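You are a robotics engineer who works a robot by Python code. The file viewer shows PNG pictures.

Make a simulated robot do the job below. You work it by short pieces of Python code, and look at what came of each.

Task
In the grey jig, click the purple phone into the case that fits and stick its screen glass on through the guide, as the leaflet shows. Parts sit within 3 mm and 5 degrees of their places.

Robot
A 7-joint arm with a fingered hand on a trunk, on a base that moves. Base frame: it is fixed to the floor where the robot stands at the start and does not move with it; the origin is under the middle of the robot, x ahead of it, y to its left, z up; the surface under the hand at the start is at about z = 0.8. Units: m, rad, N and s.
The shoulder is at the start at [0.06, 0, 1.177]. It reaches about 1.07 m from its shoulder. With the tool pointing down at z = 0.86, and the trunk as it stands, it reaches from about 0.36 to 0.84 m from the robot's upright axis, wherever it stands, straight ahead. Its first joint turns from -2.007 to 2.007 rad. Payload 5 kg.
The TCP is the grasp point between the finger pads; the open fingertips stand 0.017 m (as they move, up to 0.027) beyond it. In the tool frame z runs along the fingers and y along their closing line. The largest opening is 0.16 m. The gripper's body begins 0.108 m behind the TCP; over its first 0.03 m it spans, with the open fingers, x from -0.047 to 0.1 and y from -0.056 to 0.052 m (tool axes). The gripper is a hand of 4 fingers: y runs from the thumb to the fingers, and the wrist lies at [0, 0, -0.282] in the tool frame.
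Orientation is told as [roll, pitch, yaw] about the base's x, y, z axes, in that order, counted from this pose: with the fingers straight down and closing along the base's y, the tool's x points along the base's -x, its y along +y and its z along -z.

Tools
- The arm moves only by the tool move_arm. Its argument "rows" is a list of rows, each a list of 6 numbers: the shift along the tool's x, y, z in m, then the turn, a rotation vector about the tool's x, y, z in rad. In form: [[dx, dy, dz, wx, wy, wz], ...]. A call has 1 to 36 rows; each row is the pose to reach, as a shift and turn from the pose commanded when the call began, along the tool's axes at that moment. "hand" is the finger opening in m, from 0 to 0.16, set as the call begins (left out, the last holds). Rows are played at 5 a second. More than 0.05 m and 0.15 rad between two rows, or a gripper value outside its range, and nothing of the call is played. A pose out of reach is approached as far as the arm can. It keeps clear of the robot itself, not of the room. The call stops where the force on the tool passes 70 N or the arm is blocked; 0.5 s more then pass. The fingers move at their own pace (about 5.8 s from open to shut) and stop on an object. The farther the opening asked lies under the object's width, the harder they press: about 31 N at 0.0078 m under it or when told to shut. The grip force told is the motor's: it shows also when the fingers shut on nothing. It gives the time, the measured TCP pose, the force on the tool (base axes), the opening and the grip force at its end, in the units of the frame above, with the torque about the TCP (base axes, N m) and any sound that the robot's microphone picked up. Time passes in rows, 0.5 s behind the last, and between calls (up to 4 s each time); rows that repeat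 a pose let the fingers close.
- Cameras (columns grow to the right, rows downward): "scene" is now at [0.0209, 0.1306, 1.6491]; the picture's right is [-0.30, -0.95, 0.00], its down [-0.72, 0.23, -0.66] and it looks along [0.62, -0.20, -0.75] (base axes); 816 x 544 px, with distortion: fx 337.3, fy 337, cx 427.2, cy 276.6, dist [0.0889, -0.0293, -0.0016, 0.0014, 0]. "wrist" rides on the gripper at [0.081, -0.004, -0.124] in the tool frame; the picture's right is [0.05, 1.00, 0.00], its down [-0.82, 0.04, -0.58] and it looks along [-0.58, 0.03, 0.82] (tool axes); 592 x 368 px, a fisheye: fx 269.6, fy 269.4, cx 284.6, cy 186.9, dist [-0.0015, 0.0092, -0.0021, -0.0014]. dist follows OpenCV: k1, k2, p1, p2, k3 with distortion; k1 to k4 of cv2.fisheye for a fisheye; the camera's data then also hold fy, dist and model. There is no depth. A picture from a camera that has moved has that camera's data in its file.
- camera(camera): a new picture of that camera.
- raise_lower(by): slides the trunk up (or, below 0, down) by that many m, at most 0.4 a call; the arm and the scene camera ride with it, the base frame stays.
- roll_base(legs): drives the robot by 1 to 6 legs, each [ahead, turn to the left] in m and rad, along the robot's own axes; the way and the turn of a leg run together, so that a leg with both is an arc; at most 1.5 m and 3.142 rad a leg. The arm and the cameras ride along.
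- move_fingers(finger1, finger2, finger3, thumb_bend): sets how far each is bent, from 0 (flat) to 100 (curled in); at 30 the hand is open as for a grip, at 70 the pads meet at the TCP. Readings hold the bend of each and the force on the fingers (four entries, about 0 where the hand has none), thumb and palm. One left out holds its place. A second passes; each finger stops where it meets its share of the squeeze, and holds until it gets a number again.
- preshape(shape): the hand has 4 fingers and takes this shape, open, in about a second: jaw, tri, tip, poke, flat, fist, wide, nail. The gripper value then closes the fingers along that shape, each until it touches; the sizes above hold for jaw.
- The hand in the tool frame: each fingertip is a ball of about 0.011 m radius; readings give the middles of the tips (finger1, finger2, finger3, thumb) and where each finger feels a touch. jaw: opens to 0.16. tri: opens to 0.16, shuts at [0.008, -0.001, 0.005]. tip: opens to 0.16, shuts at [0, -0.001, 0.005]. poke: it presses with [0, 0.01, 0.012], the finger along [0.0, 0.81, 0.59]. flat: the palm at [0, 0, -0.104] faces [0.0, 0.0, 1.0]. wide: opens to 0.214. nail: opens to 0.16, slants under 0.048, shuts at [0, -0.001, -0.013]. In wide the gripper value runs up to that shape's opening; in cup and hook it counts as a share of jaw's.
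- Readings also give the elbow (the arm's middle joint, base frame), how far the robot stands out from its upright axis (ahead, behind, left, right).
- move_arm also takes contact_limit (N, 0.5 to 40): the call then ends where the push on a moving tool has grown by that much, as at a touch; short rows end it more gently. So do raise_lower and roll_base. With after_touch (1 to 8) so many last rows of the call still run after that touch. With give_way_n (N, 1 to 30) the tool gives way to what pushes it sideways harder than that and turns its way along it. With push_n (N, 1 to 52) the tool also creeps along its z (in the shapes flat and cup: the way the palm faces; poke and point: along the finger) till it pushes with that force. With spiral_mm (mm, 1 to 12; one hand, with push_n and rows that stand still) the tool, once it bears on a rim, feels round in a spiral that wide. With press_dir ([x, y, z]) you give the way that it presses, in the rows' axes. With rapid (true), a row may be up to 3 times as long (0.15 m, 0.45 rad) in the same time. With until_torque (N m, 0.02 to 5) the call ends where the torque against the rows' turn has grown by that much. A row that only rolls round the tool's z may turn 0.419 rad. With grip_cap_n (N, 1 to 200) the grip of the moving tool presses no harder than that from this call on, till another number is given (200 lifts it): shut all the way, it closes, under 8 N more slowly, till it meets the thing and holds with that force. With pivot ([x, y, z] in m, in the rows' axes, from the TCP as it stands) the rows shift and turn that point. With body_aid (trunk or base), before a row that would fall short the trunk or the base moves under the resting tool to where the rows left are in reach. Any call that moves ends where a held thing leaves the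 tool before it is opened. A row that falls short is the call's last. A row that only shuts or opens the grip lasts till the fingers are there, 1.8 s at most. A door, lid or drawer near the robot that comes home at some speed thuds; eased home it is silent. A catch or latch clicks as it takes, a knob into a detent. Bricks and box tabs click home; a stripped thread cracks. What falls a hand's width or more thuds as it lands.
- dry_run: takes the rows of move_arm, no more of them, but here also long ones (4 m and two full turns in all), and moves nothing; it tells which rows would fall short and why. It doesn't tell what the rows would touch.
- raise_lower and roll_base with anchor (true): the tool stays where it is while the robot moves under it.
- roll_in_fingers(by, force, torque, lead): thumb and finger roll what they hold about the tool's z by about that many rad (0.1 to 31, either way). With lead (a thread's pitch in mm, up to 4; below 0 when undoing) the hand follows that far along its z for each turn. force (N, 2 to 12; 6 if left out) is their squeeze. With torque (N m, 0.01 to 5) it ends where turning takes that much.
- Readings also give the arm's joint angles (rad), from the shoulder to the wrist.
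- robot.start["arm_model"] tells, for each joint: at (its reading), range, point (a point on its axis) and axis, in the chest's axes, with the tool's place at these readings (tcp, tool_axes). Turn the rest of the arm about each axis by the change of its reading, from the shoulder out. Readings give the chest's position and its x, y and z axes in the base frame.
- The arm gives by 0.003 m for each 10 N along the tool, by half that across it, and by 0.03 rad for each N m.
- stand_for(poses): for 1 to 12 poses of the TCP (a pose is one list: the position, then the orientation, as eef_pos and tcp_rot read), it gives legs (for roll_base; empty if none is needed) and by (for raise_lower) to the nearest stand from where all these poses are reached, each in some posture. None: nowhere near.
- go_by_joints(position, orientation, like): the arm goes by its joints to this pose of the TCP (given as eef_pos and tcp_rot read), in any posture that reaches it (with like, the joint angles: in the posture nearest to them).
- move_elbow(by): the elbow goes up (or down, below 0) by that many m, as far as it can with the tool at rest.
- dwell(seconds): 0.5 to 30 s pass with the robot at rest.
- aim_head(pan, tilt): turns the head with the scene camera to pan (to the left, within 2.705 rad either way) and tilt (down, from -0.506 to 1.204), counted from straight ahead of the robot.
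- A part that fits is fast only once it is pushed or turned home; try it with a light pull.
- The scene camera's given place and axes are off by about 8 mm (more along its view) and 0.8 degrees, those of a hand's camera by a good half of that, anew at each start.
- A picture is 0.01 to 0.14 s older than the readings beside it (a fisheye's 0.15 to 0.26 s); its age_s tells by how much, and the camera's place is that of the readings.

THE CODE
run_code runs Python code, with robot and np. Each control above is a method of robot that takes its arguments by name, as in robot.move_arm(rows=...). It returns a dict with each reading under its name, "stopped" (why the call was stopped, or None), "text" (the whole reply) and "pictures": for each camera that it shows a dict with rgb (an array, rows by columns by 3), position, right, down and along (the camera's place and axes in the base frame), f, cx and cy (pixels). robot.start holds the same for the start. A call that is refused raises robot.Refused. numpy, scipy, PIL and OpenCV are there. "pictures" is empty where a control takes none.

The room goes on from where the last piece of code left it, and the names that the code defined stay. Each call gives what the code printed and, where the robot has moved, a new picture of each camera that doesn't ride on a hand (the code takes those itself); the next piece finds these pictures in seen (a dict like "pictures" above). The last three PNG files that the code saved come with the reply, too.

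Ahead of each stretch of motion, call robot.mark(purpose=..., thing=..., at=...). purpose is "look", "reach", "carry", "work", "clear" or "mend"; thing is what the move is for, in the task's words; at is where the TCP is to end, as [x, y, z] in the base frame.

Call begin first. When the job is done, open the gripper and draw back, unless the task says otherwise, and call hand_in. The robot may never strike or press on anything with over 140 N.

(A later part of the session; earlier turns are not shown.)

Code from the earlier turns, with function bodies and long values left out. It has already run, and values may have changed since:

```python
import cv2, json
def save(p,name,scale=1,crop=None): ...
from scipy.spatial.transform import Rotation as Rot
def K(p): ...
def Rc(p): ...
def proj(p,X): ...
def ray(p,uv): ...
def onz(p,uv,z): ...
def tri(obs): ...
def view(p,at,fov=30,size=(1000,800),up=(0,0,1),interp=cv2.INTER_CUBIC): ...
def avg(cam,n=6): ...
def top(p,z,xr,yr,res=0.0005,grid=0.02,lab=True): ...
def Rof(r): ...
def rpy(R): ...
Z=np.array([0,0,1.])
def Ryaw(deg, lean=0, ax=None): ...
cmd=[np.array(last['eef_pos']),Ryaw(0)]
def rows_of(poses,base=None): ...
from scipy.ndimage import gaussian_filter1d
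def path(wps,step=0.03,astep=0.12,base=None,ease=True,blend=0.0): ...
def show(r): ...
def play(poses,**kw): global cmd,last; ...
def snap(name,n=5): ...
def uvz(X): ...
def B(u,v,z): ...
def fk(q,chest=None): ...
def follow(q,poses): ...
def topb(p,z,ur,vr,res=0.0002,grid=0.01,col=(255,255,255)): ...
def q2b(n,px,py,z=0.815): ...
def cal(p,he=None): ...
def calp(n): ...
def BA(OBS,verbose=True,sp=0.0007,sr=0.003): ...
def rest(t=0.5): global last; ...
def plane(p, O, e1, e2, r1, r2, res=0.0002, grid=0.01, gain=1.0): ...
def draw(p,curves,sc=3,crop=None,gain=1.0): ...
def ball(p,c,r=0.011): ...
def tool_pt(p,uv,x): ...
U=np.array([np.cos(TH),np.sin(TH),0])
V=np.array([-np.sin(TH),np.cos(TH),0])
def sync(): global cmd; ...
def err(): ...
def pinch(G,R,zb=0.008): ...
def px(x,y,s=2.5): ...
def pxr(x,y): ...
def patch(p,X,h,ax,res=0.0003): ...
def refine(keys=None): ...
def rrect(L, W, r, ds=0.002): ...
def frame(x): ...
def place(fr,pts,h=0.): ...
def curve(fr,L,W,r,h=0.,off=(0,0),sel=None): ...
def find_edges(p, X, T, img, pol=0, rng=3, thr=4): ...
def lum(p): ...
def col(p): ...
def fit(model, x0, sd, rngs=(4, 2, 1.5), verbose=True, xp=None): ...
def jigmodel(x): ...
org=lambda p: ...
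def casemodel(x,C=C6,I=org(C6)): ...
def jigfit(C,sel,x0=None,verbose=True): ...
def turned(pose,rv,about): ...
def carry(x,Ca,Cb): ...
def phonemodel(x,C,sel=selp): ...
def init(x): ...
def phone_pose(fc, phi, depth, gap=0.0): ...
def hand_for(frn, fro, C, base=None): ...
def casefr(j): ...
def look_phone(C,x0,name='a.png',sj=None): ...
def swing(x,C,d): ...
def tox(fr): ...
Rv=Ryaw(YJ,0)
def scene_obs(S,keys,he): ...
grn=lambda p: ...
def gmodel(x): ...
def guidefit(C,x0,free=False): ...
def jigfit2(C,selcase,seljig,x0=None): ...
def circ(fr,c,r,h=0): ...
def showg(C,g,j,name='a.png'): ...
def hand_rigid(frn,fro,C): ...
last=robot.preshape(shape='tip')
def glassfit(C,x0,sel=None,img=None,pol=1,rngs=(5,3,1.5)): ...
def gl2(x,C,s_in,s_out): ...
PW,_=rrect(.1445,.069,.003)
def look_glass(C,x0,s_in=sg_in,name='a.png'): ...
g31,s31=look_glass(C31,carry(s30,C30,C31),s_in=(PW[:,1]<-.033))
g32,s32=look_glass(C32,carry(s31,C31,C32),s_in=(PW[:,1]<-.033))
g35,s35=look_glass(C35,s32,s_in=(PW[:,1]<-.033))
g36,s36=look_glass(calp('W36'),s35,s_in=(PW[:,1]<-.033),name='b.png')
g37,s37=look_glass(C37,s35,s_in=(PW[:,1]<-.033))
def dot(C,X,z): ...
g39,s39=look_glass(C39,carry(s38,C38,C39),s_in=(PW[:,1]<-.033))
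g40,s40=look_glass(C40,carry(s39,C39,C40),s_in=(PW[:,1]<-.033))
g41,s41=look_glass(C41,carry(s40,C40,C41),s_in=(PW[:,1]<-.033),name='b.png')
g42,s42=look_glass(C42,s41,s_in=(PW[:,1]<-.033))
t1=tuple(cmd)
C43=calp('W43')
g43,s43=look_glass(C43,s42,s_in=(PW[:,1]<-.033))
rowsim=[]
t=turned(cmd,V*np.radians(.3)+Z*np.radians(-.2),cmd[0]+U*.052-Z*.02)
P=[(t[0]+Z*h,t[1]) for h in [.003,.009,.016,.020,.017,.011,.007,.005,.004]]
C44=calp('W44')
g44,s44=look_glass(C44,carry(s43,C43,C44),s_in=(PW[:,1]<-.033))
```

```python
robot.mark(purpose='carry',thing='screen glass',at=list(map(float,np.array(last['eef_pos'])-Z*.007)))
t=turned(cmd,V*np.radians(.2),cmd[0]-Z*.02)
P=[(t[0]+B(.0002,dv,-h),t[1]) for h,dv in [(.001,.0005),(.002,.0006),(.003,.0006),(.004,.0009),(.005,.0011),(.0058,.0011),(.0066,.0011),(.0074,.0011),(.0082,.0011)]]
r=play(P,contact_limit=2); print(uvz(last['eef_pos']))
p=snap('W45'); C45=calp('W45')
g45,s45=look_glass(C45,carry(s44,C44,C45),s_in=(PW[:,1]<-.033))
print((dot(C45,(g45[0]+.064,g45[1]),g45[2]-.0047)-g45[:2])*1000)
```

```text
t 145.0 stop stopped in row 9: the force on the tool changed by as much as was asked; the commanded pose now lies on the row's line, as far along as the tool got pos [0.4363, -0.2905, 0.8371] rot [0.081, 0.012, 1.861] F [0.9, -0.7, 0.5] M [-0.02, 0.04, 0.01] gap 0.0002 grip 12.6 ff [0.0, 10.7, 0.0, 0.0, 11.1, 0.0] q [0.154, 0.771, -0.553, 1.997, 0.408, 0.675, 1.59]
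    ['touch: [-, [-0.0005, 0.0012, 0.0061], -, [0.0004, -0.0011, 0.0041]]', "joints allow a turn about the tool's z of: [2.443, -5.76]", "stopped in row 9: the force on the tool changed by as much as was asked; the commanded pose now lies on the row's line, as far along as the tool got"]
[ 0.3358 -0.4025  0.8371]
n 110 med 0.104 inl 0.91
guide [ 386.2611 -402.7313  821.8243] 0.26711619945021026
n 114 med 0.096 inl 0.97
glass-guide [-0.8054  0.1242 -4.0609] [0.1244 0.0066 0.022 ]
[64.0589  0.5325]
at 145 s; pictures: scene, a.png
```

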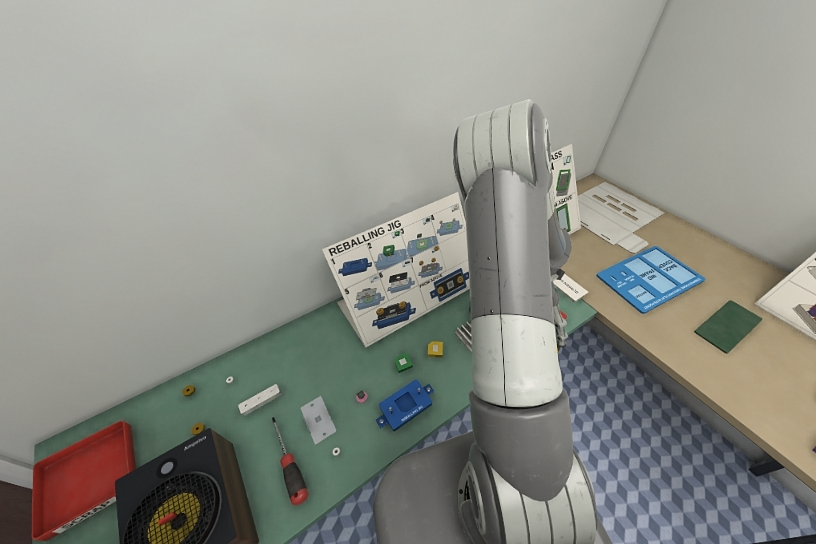

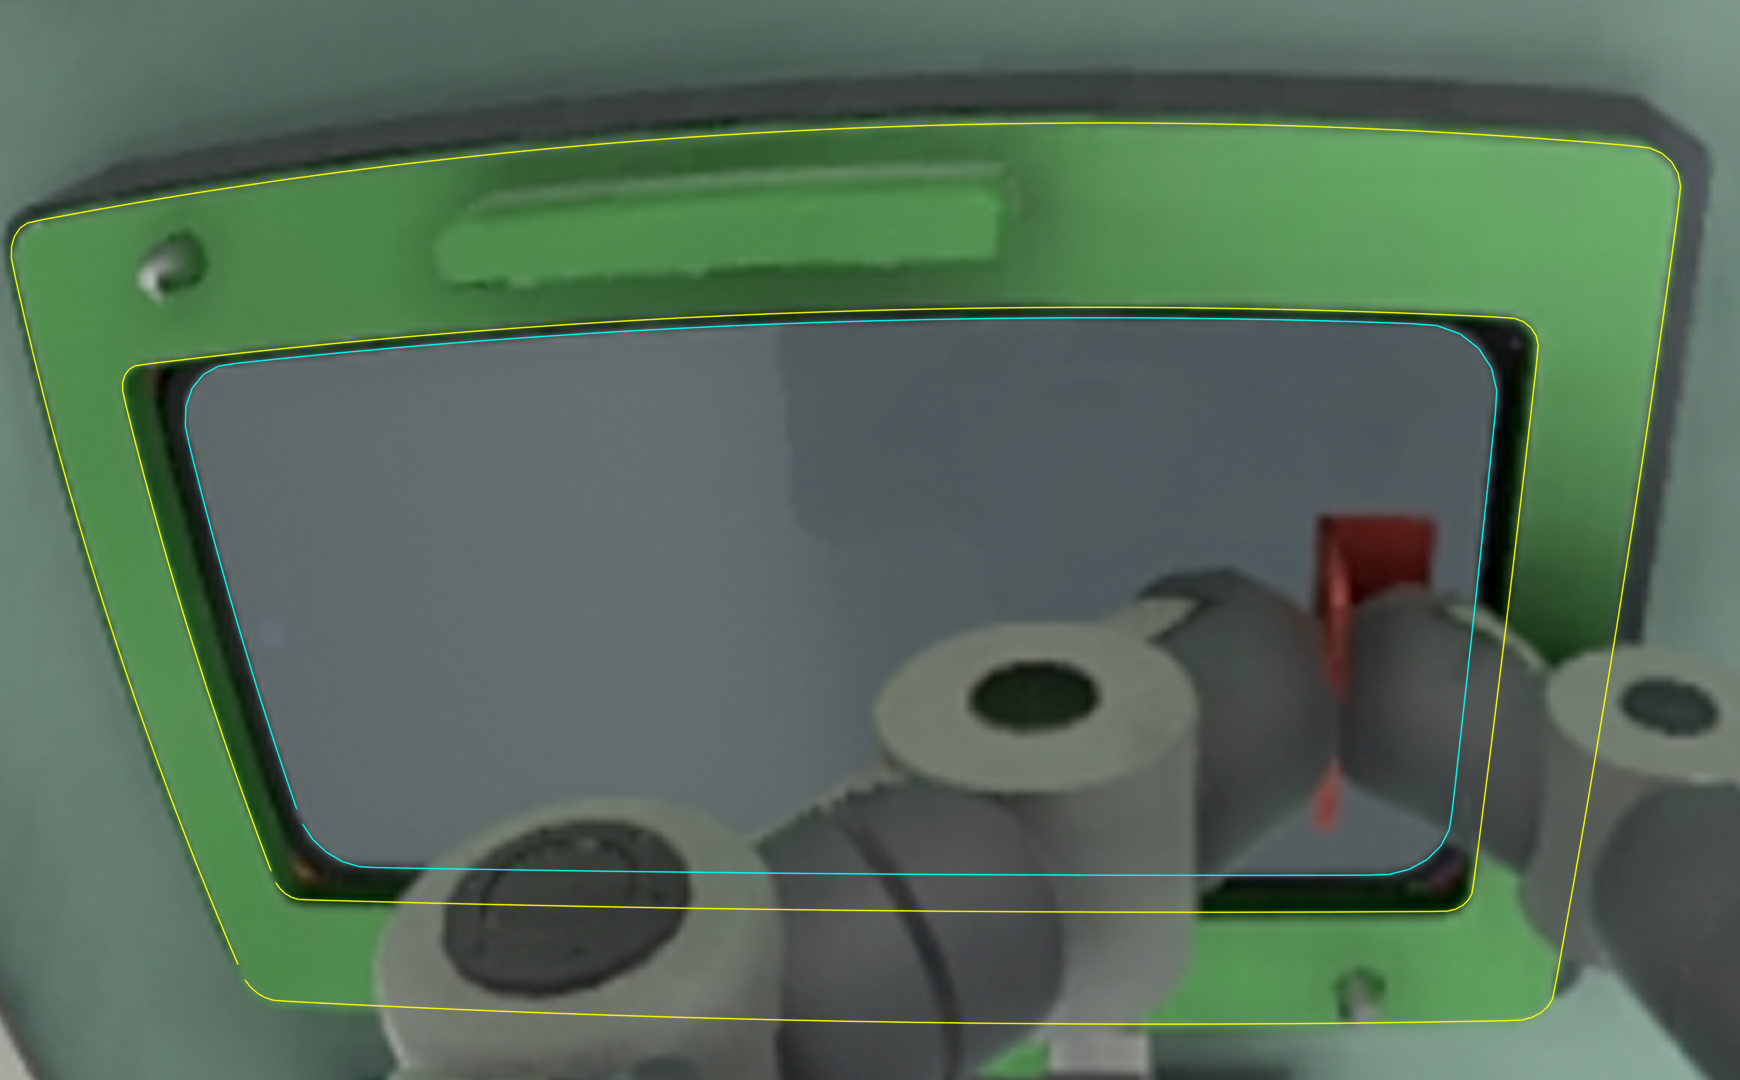

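```python
robot.mark(purpose='clear',thing='screen glass',at=list(map(float,cmd[0]+Z*.03)))
t=tuple(cmd)
r=play([t],hand=0.008); print(last['fingertips'])
p=snap('W46'); C46=calp('W46'); g46,s46=look_glass(C46,s45,s_in=(PW[:,1]<-.033)); print((dot(C46,(g46[0]+.064,g46[1]),g46[2]-.0047)-g46[:2])*1000)
assert r['grasp_force']<2
Rz=Rot.from_rotvec(V*np.radians(.2)).as_matrix()@Rv
r=play([(t[0]+Z*h,t[1]) for h in [.003,.011,.022,.03]])
p=snap('W47'); C47=calp('W47'); g47,s47=look_glass(C47,s45,s_in=(PW[:,1]<-.033)); print((dot(C47,(g47[0]+.064,g47[1]),g47[2]-.0047)-g47[:2])*1000)
robot.mark(purpose='reach',thing='screen glass',at=list(map(float,B(0.386,-0.403,0.845))))
r=play(path([(B(0.384,-0.402,0.867),Rz),(B(0.386,-0.402,0.847),Rz)],step=.014,blend=.7),hand=0.02); err(); print(last['fingertips'])
p=snap('W48'); save(p,'b.png',2.5)
```

```text
t 146.2 stop None pos [0.4363, -0.2905, 0.8373] rot [0.081, 0.012, 1.861] F [-0.1, 0.4, 1.7] M [0.02, -0.05, 0.01] gap 0.0075 grip 0.0 ff [0.0, 0.3, 0.0, 0.1, 0.6, 0.0] q [0.154, 0.771, -0.553, 1.997, 0.41, 0.674, 1.59]
    ['mean force: [0.05, 0.02, 1.08]', 'touch: [-, [-0.0001, 0.0179, 0.0158], -, [-0.0075, -0.0154, 0.0169]]', "joints allow a turn about the tool's z of: [2.443, -5.76]"]
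[[0.0304, 0.0952, 0.0057], [-0.0002, 0.0133, 0.0059], [-0.0298, 0.0946, 0.0041], [0.0001, -0.0142, 0.0018]]
n 110 med 0.103 inl 0.93
guide [ 386.3516 -402.8108  821.72  ] 0.25479158550205605
n 114 med 0.098 inl 0.99
glass-guide [-0.7453  0.1383 -4.003 ] [0.2357 0.1064 0.0732]
[64.1048  0.4456]
t 147.5 stop None pos [0.4347, -0.2899, 0.8659] rot [0.081, 0.012, 1.861] F [0.7, -1.0, 0.9] M [0.01, 0.01, -0.02] gap 0.0075 grip 0.1 ff [0.0, 0.1, 0.1, 0.1, 0.1, 0.0] q [0.115, 0.714, -0.6, 2.005, 0.354, 0.735, 1.6]
    ["joints allow a turn about the tool's z of: [2.443, -5.76]"]
n 112 med 0.106 inl 0.87
guide [ 386.7733 -401.519   822.1589] 0.22294782330989005
n 109 med 0.097 inl 1.0
glass-guide [-0.7627  0.0397 -3.6375] [0.3434 0.316  0.1476]
[64.0795  0.4942]
t 149.2 stop None pos [0.4828, -0.2753, 0.8464] rot [0.007, -0.005, 1.867] F [0.0, -1.1, -0.1] M [0.0, 0.02, 0.02] gap 0.0187 grip 0.1 ff [0.0, 0.1, 0.0, 0.0, 0.0, 0.0] q [0.15, 0.766, -0.518, 1.932, 0.445, 0.719, 1.578]
    ["joints allow a turn about the tool's z of: [2.269, -5.76]"]
meas-cmd uvz mm [-1.2713  0.9143 -0.6   ] rot deg [0.2838 0.2031 0.1217]
[[0.0302, 0.1252, -0.0151], [-0.0001, 0.0205, 0.0071], [-0.0304, 0.1247, -0.0159], [0.0001, -0.0219, 0.0036]]
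at 149 s; pictures: scene, a.png, b.png
```

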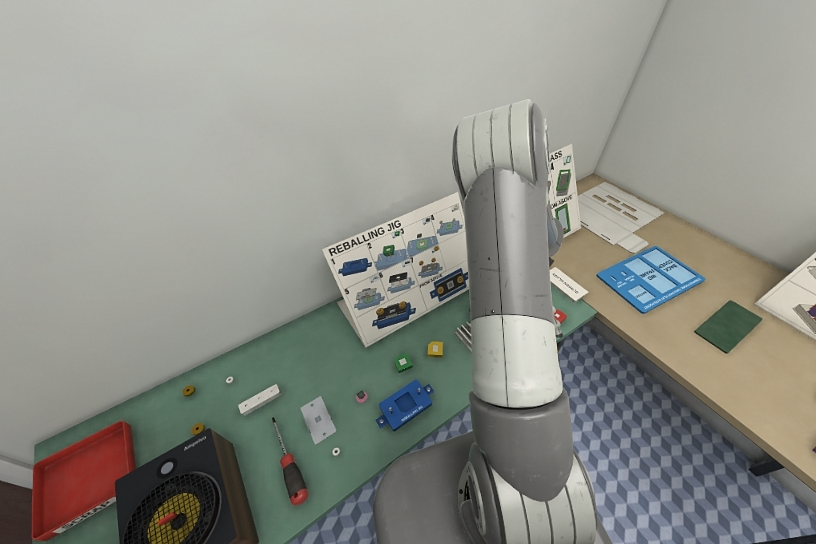

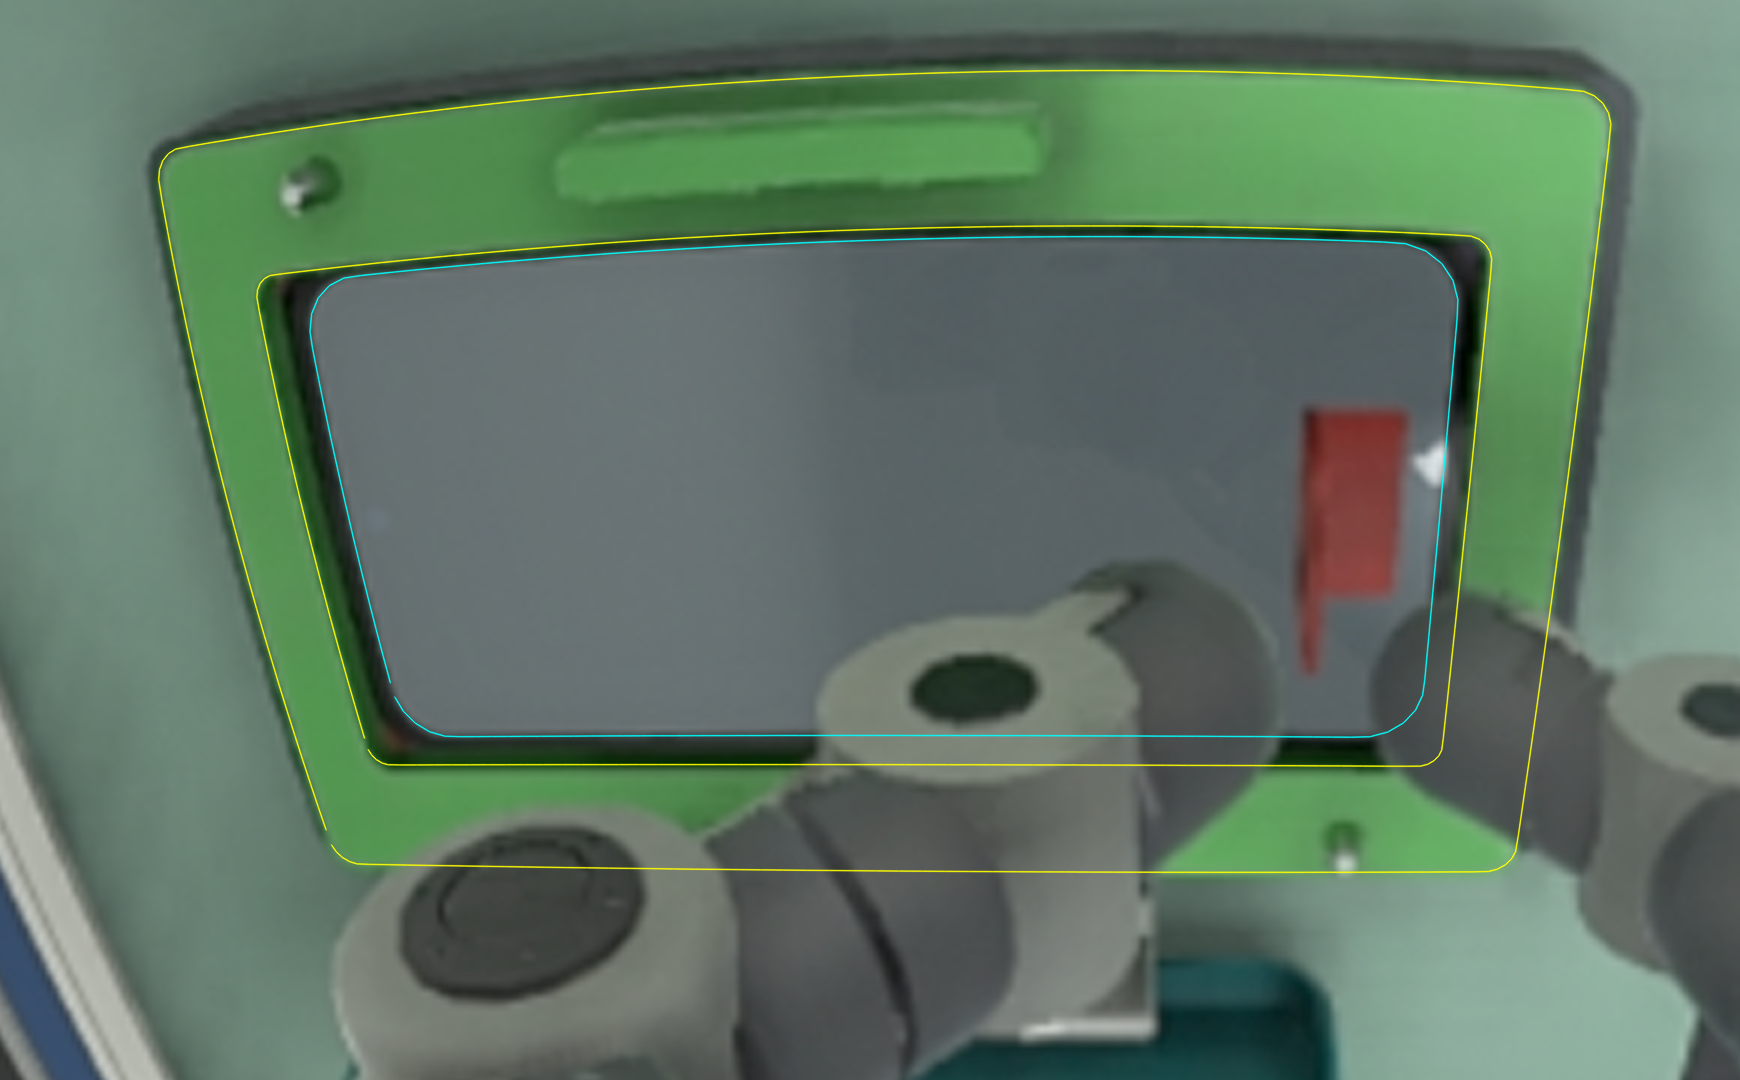

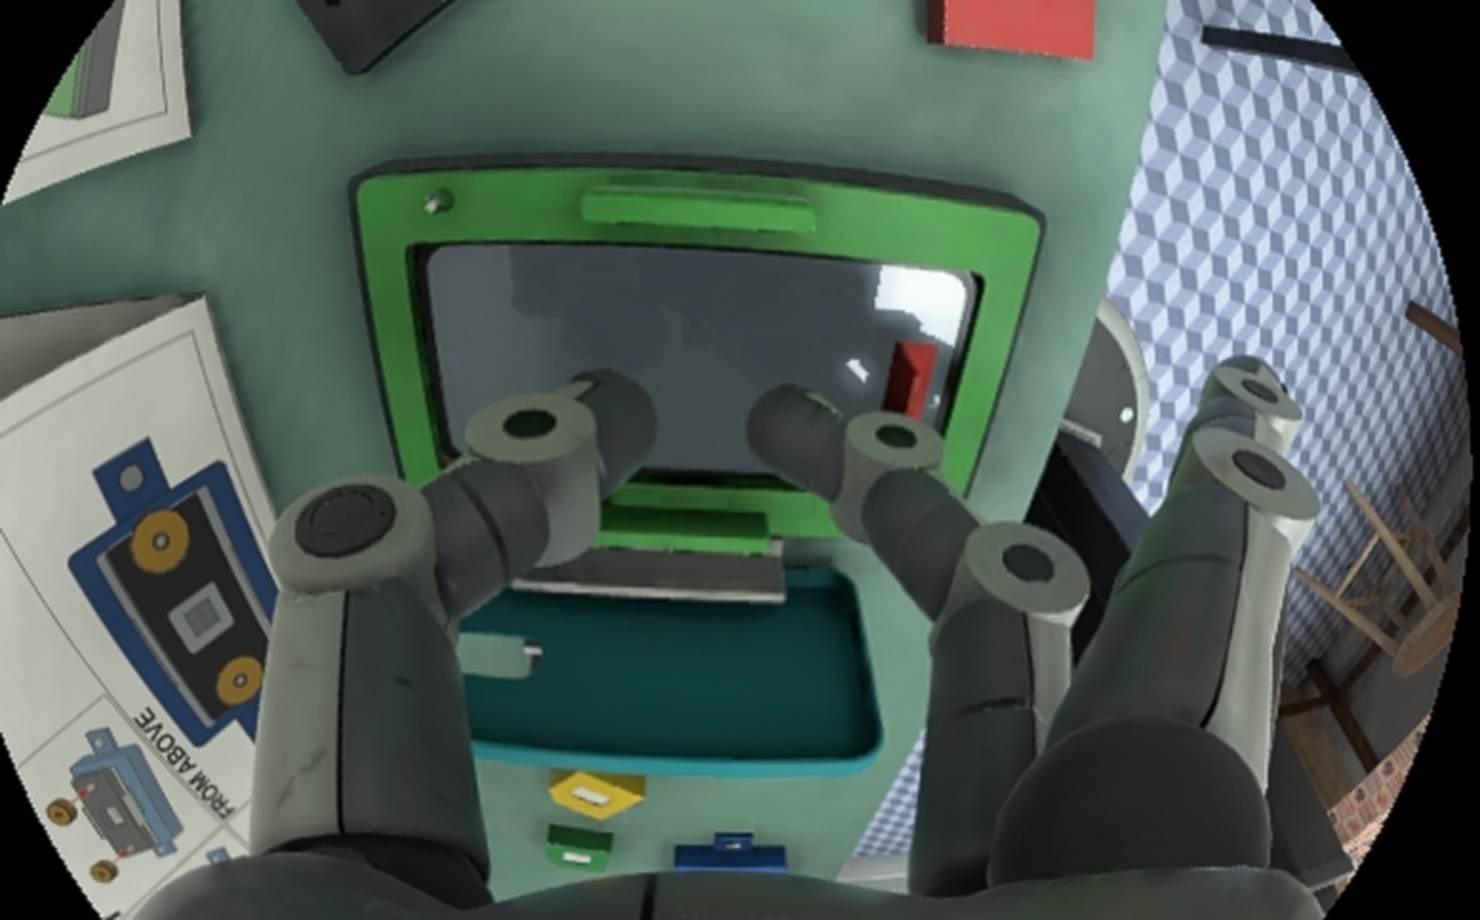

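```python
robot.mark(purpose='work',thing='screen glass',at=list(map(float,B(0.388,-0.403,0.837))))
t=(cmd[0]+U*.003-V*.001,cmd[1])
r=play([(t[0]-Z*h,t[1]) for h in [.003,.0055,.007,.008,.009,.010,.011,.012]],contact_limit=3)
r=play([tuple(cmd)]*11,push_n=24); print(uvz(last['eef_pos']))
p=snap('W49'); save(p,'b.png',2.5)
```

```text
t 151.2 stop stopped in row 7: the force on the tool changed by as much as was asked; the commanded pose now lies on the row's line, as far along as the tool got pos [0.4863, -0.2752, 0.8371] rot [0.006, -0.003, 1.868] F [0.1, -0.5, 1.5] M [0.01, -0.01, -0.01] gap 0.0196 grip 0.0 ff [0.0, 0.0, 0.0, 0.0, 0.8, 0.1] q [0.157, 0.787, -0.508, 1.92, 0.463, 0.707, 1.576]
    ['touch: [-, -, -, [0.0061, -0.0252, 0.0198]]', "joints allow a turn about the tool's z of: [2.094, -5.76]", "stopped in row 7: the force on the tool changed by as much as was asked; the commanded pose now lies on the row's line, as far along as the tool got"]
t 153.9 stop None pos [0.4855, -0.2762, 0.8381] rot [-0.007, 0.0, 1.87] F [-4.3, 1.1, 27.2] M [0.22, -0.21, 0.06] gap 0.0183 grip 0.1 ff [0.0, 7.8, 0.0, 0.0, 19.9, 0.0] q [0.169, 0.787, -0.499, 1.922, 0.478, 0.693, 1.562]
    ['mean force: [-0.27, 1.97, 21.96]', 'touch: [-, [0.0, 0.0183, 0.0192], -, [0.0004, -0.0245, 0.0184]]', "joints allow a turn about the tool's z of: [2.094, -5.76]"]
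[ 0.3871 -0.4027  0.8381]
at 154 s; pictures: scene, b.png
```

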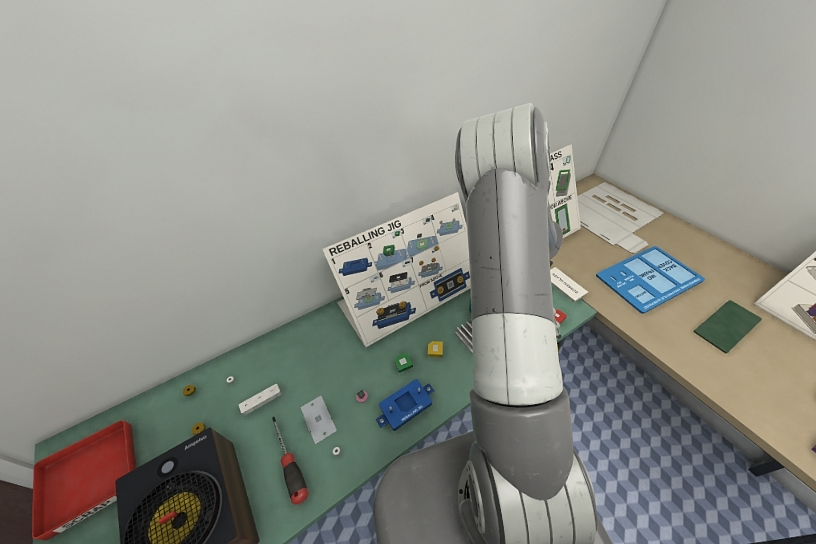

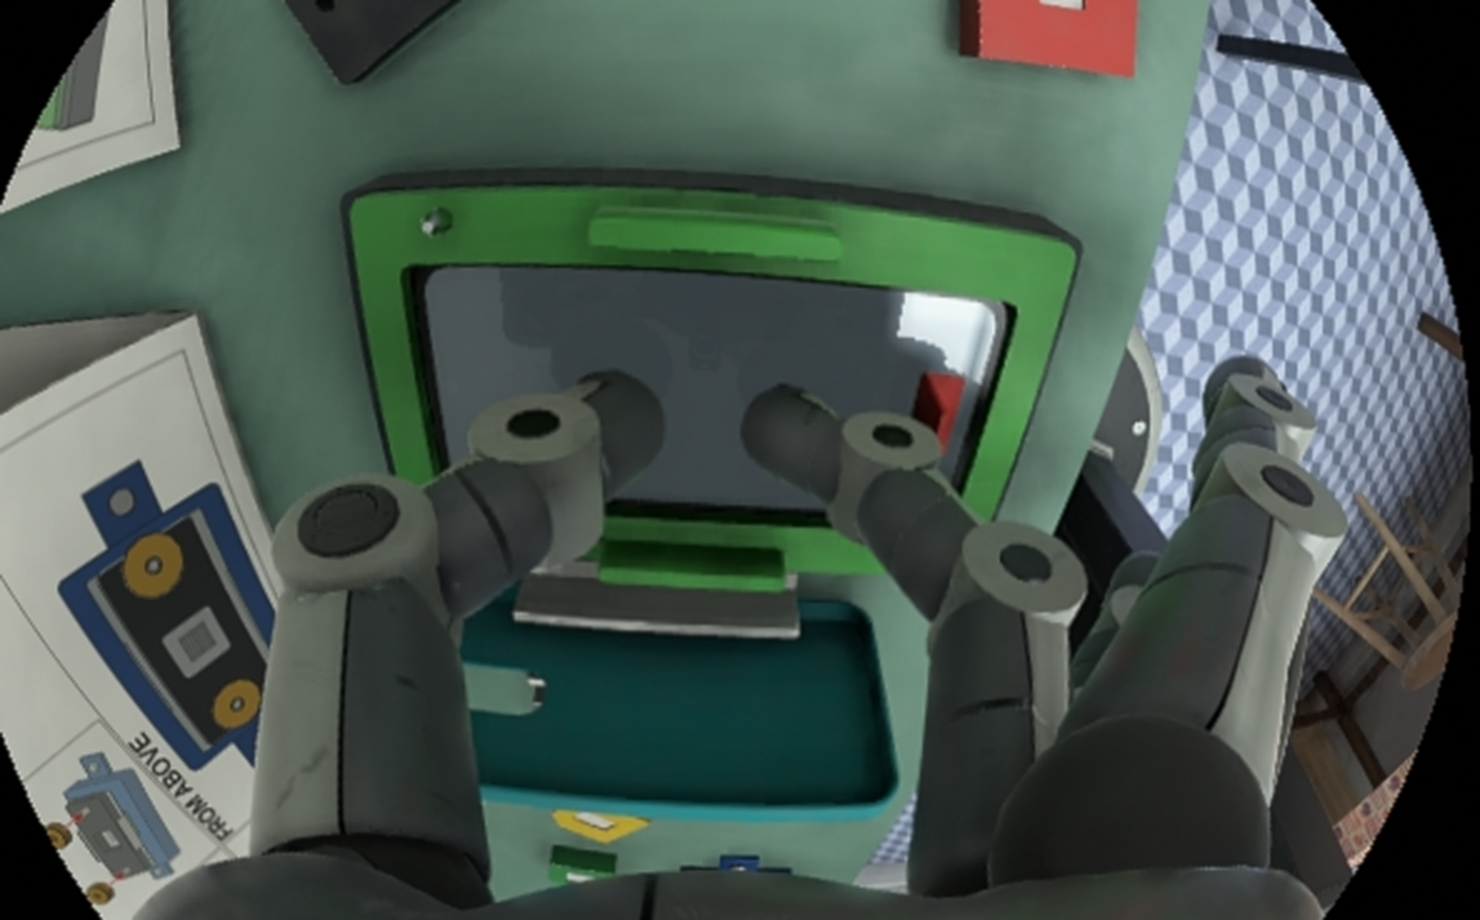

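```python
robot.mark(purpose='reach',thing='screen glass',at=list(map(float,B(0.339,-0.403,0.841))))
t=tuple(cmd)
r=play([(t[0]+Z*h,t[1]) for h in [.003,.006,.009,.012,.02,.032,.041]]); sync(); print(uvz(cmd[0]))
r=play(path([(B(0.338,-0.4025,0.866),Rz)],step=.018)); rest(); err(); print(last['fingertips'])
p=snap('W50'); C50=calp('W50'); g50,s50=look_glass(C50,s45,s_in=(PW[:,1]<-.033)); print((dot(C50,(g50[0]+.064,g50[1]),g50[2]-.0047)-g50[:2])*1000)
print('tab rel tcp',uvz(place(frame(s50),np.array([[-.0535,0]]))[0]-C50['tcp']),'when held',uvz(place(frame(s45),np.array([[-.0535,0]]))[0]-C45['tcp']))
```

```text
t 155.8 stop None pos [0.4851, -0.2755, 0.8681] rot [0.005, -0.003, 1.869] F [-0.3, 0.9, 1.1] M [-0.02, -0.02, 0.02] gap 0.0192 grip 0.1 ff [0.0, 0.0, 0.0, 0.1, 0.0, 0.0] q [0.122, 0.733, -0.553, 1.927, 0.408, 0.768, 1.59]
    ["joints allow a turn about the tool's z of: [2.443, -5.76]"]
[ 0.3869 -0.4019  0.8681]
t 157.3 stop None pos [0.4408, -0.288, 0.8653] rot [0.008, 0.0, 1.858] F [0.8, 0.0, 0.4] M [0.04, -0.01, -0.01] gap 0.0191 grip 0.2 ff [0.1, 0.0, 0.1, 0.0, 0.1, 0.0] q [0.182, 0.688, -0.552, 2.03, 0.442, 0.695, 1.513]
    ["joints allow a turn about the tool's z of: [2.618, -5.76]"]
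t 157.8 stop None pos [0.441, -0.2882, 0.8648] rot [0.008, 0.0, 1.858] F [0.6, 0.0, -0.6] M [-0.03, 0.0, -0.01] gap 0.0191 grip 0.1 ff [0.0, 0.0, 0.0, 0.0, 0.0, 0.0] q [0.182, 0.688, -0.552, 2.028, 0.442, 0.695, 1.513]
    ['mean force: [-0.04, -0.18, -0.09]']
meas-cmd uvz mm [ 2.9863  0.9174 -1.2   ] rot deg [-0.0019  0.2584 -0.3944]
[[0.0297, 0.1245, -0.0147], [-0.0007, 0.0198, 0.007], [-0.0294, 0.1237, -0.0151], [0.0003, -0.0226, 0.004]]
n 112 med 0.098 inl 0.93
guide [ 386.8783 -402.9972  821.2458] 0.24118072354732564
n 113 med 0.101 inl 1.0
glass-guide [-0.855   0.0187 -3.8037] [ 0.0248 -0.0419  0.0132]
[64.2369  0.381 ]
tab rel tcp [-0.0085 -0.0016 -0.0474] when held [-0.0039 -0.0004 -0.0193]
at 158 s; pictures: scene, a.png
```

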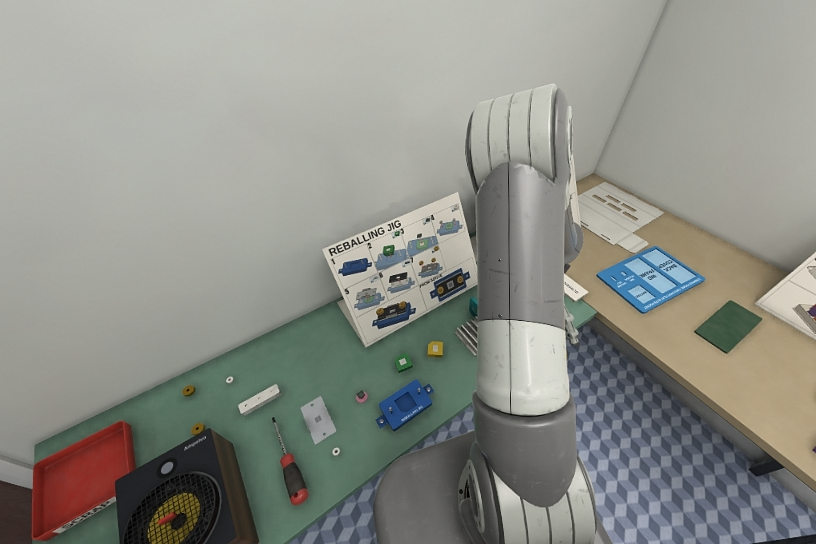

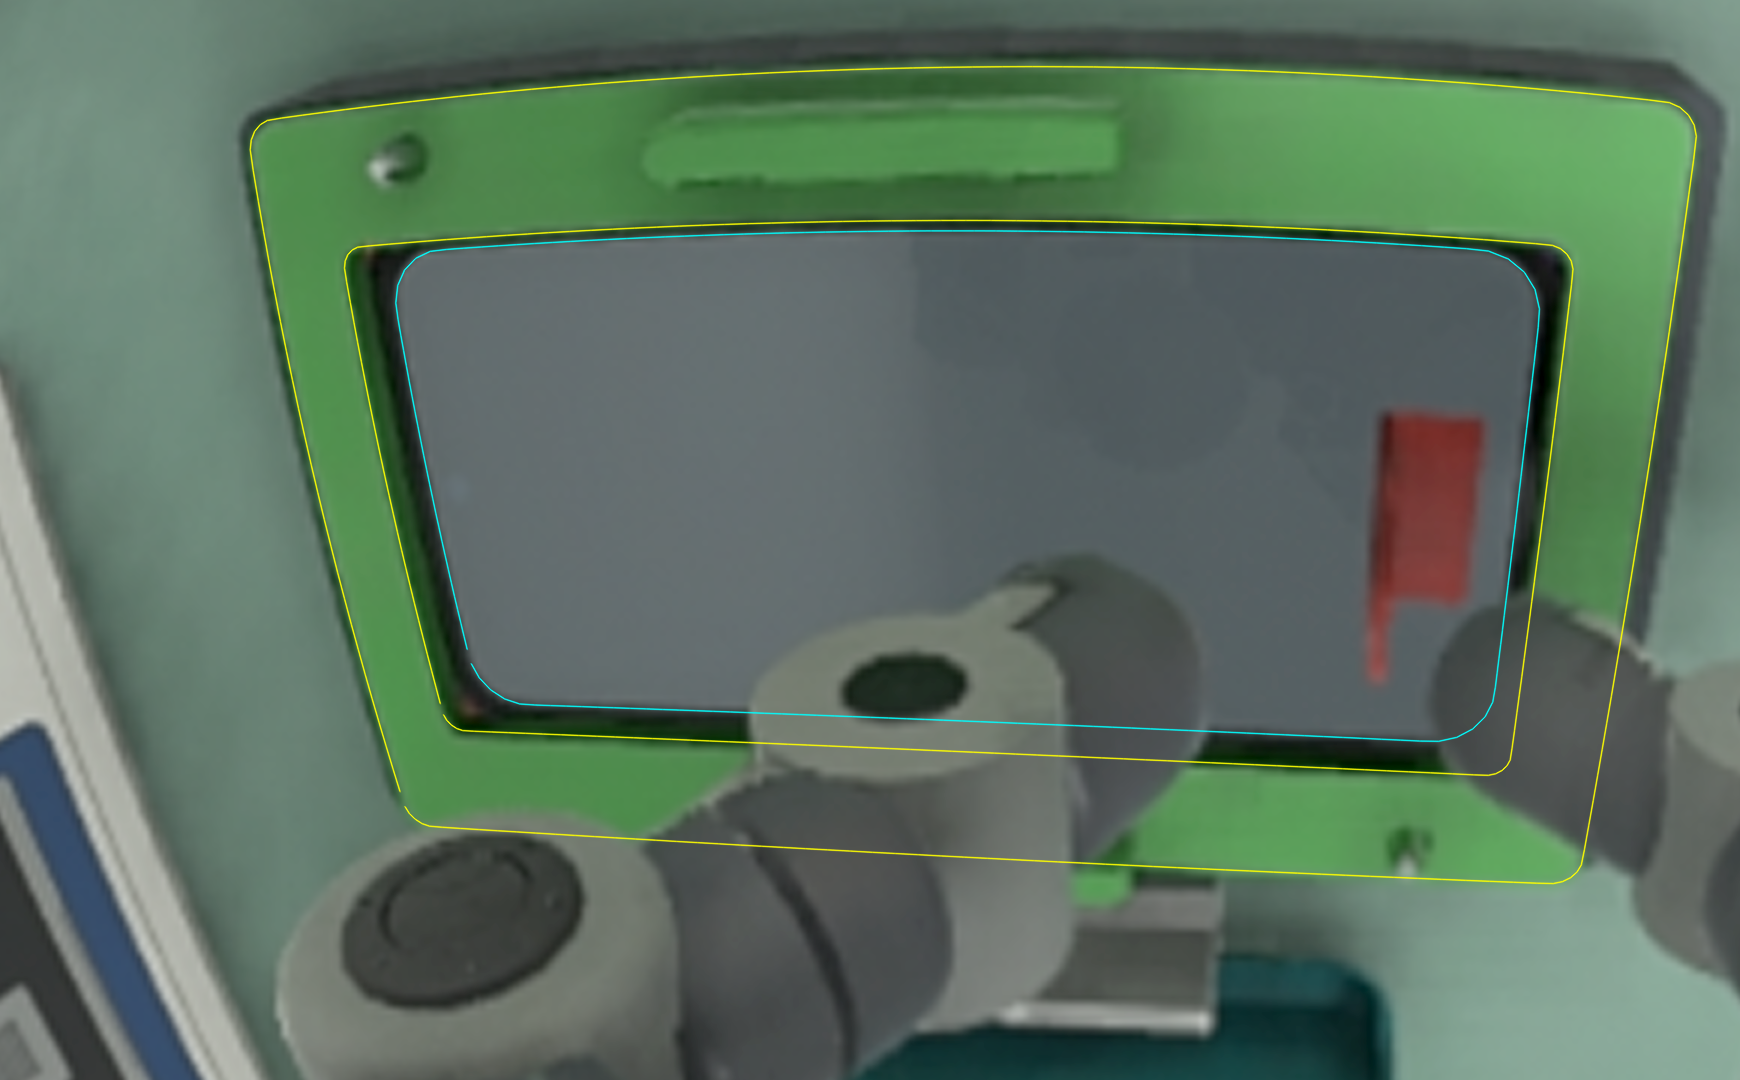

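```python
r=play(path([(cmd[0]-Z*.010-U*.002,cmd[1]),(cmd[0]-Z*.023-U*.002,cmd[1])],step=.007),contact_limit=1.5); rest(1.0); print(uvz(last['eef_pos']))
def probe(name):
    p=snap(name,8); C=calp(name); g,s=look_glass(C,s45,s_in=(PW[:,1]<-.033)); print('dot',(dot(C,(g[0]+.064,g[1]),g[2]-.0047)-g[:2])*1000); save(p,'b.png',14,(250,135,330,205)); return g,s
g51,s51=probe('W51')
```

```text
t 159.4 stop None pos [0.4376, -0.2907, 0.8432] rot [0.008, 0.0, 1.858] F [-0.3, 0.0, 1.1] M [0.0, -0.01, -0.03] gap 0.0191 grip 0.1 ff [0.0, 0.0, 0.0, 0.0, 0.0, 0.0] q [0.215, 0.731, -0.515, 2.025, 0.494, 0.646, 1.489]
    ["joints allow a turn about the tool's z of: [2.269, -5.76]"]
t 160.4 stop None pos [0.4374, -0.2906, 0.8433] rot [0.008, 0.0, 1.858] F [-0.2, 0.4, -0.1] M [-0.03, -0.01, 0.01] gap 0.0191 grip 0.0 ff [0.1, 0.1, 0.1, 0.0, 0.1, 0.1] q [0.215, 0.731, -0.515, 2.026, 0.494, 0.646, 1.489]
    ['mean force: [0.0, 0.03, 0.09]']
[ 0.3369 -0.4029  0.8433]
n 105 med 0.108 inl 0.95
guide [ 387.1555 -402.63    821.7056] 0.36200574354389187
n 116 med 0.1 inl 0.97
glass-guide [-0.8837  0.1461 -4.1176] [ 0.1179 -0.2028 -0.0743]
dot [64.0145  0.5099]
at 160 s; pictures: scene, a.png, b.png
```

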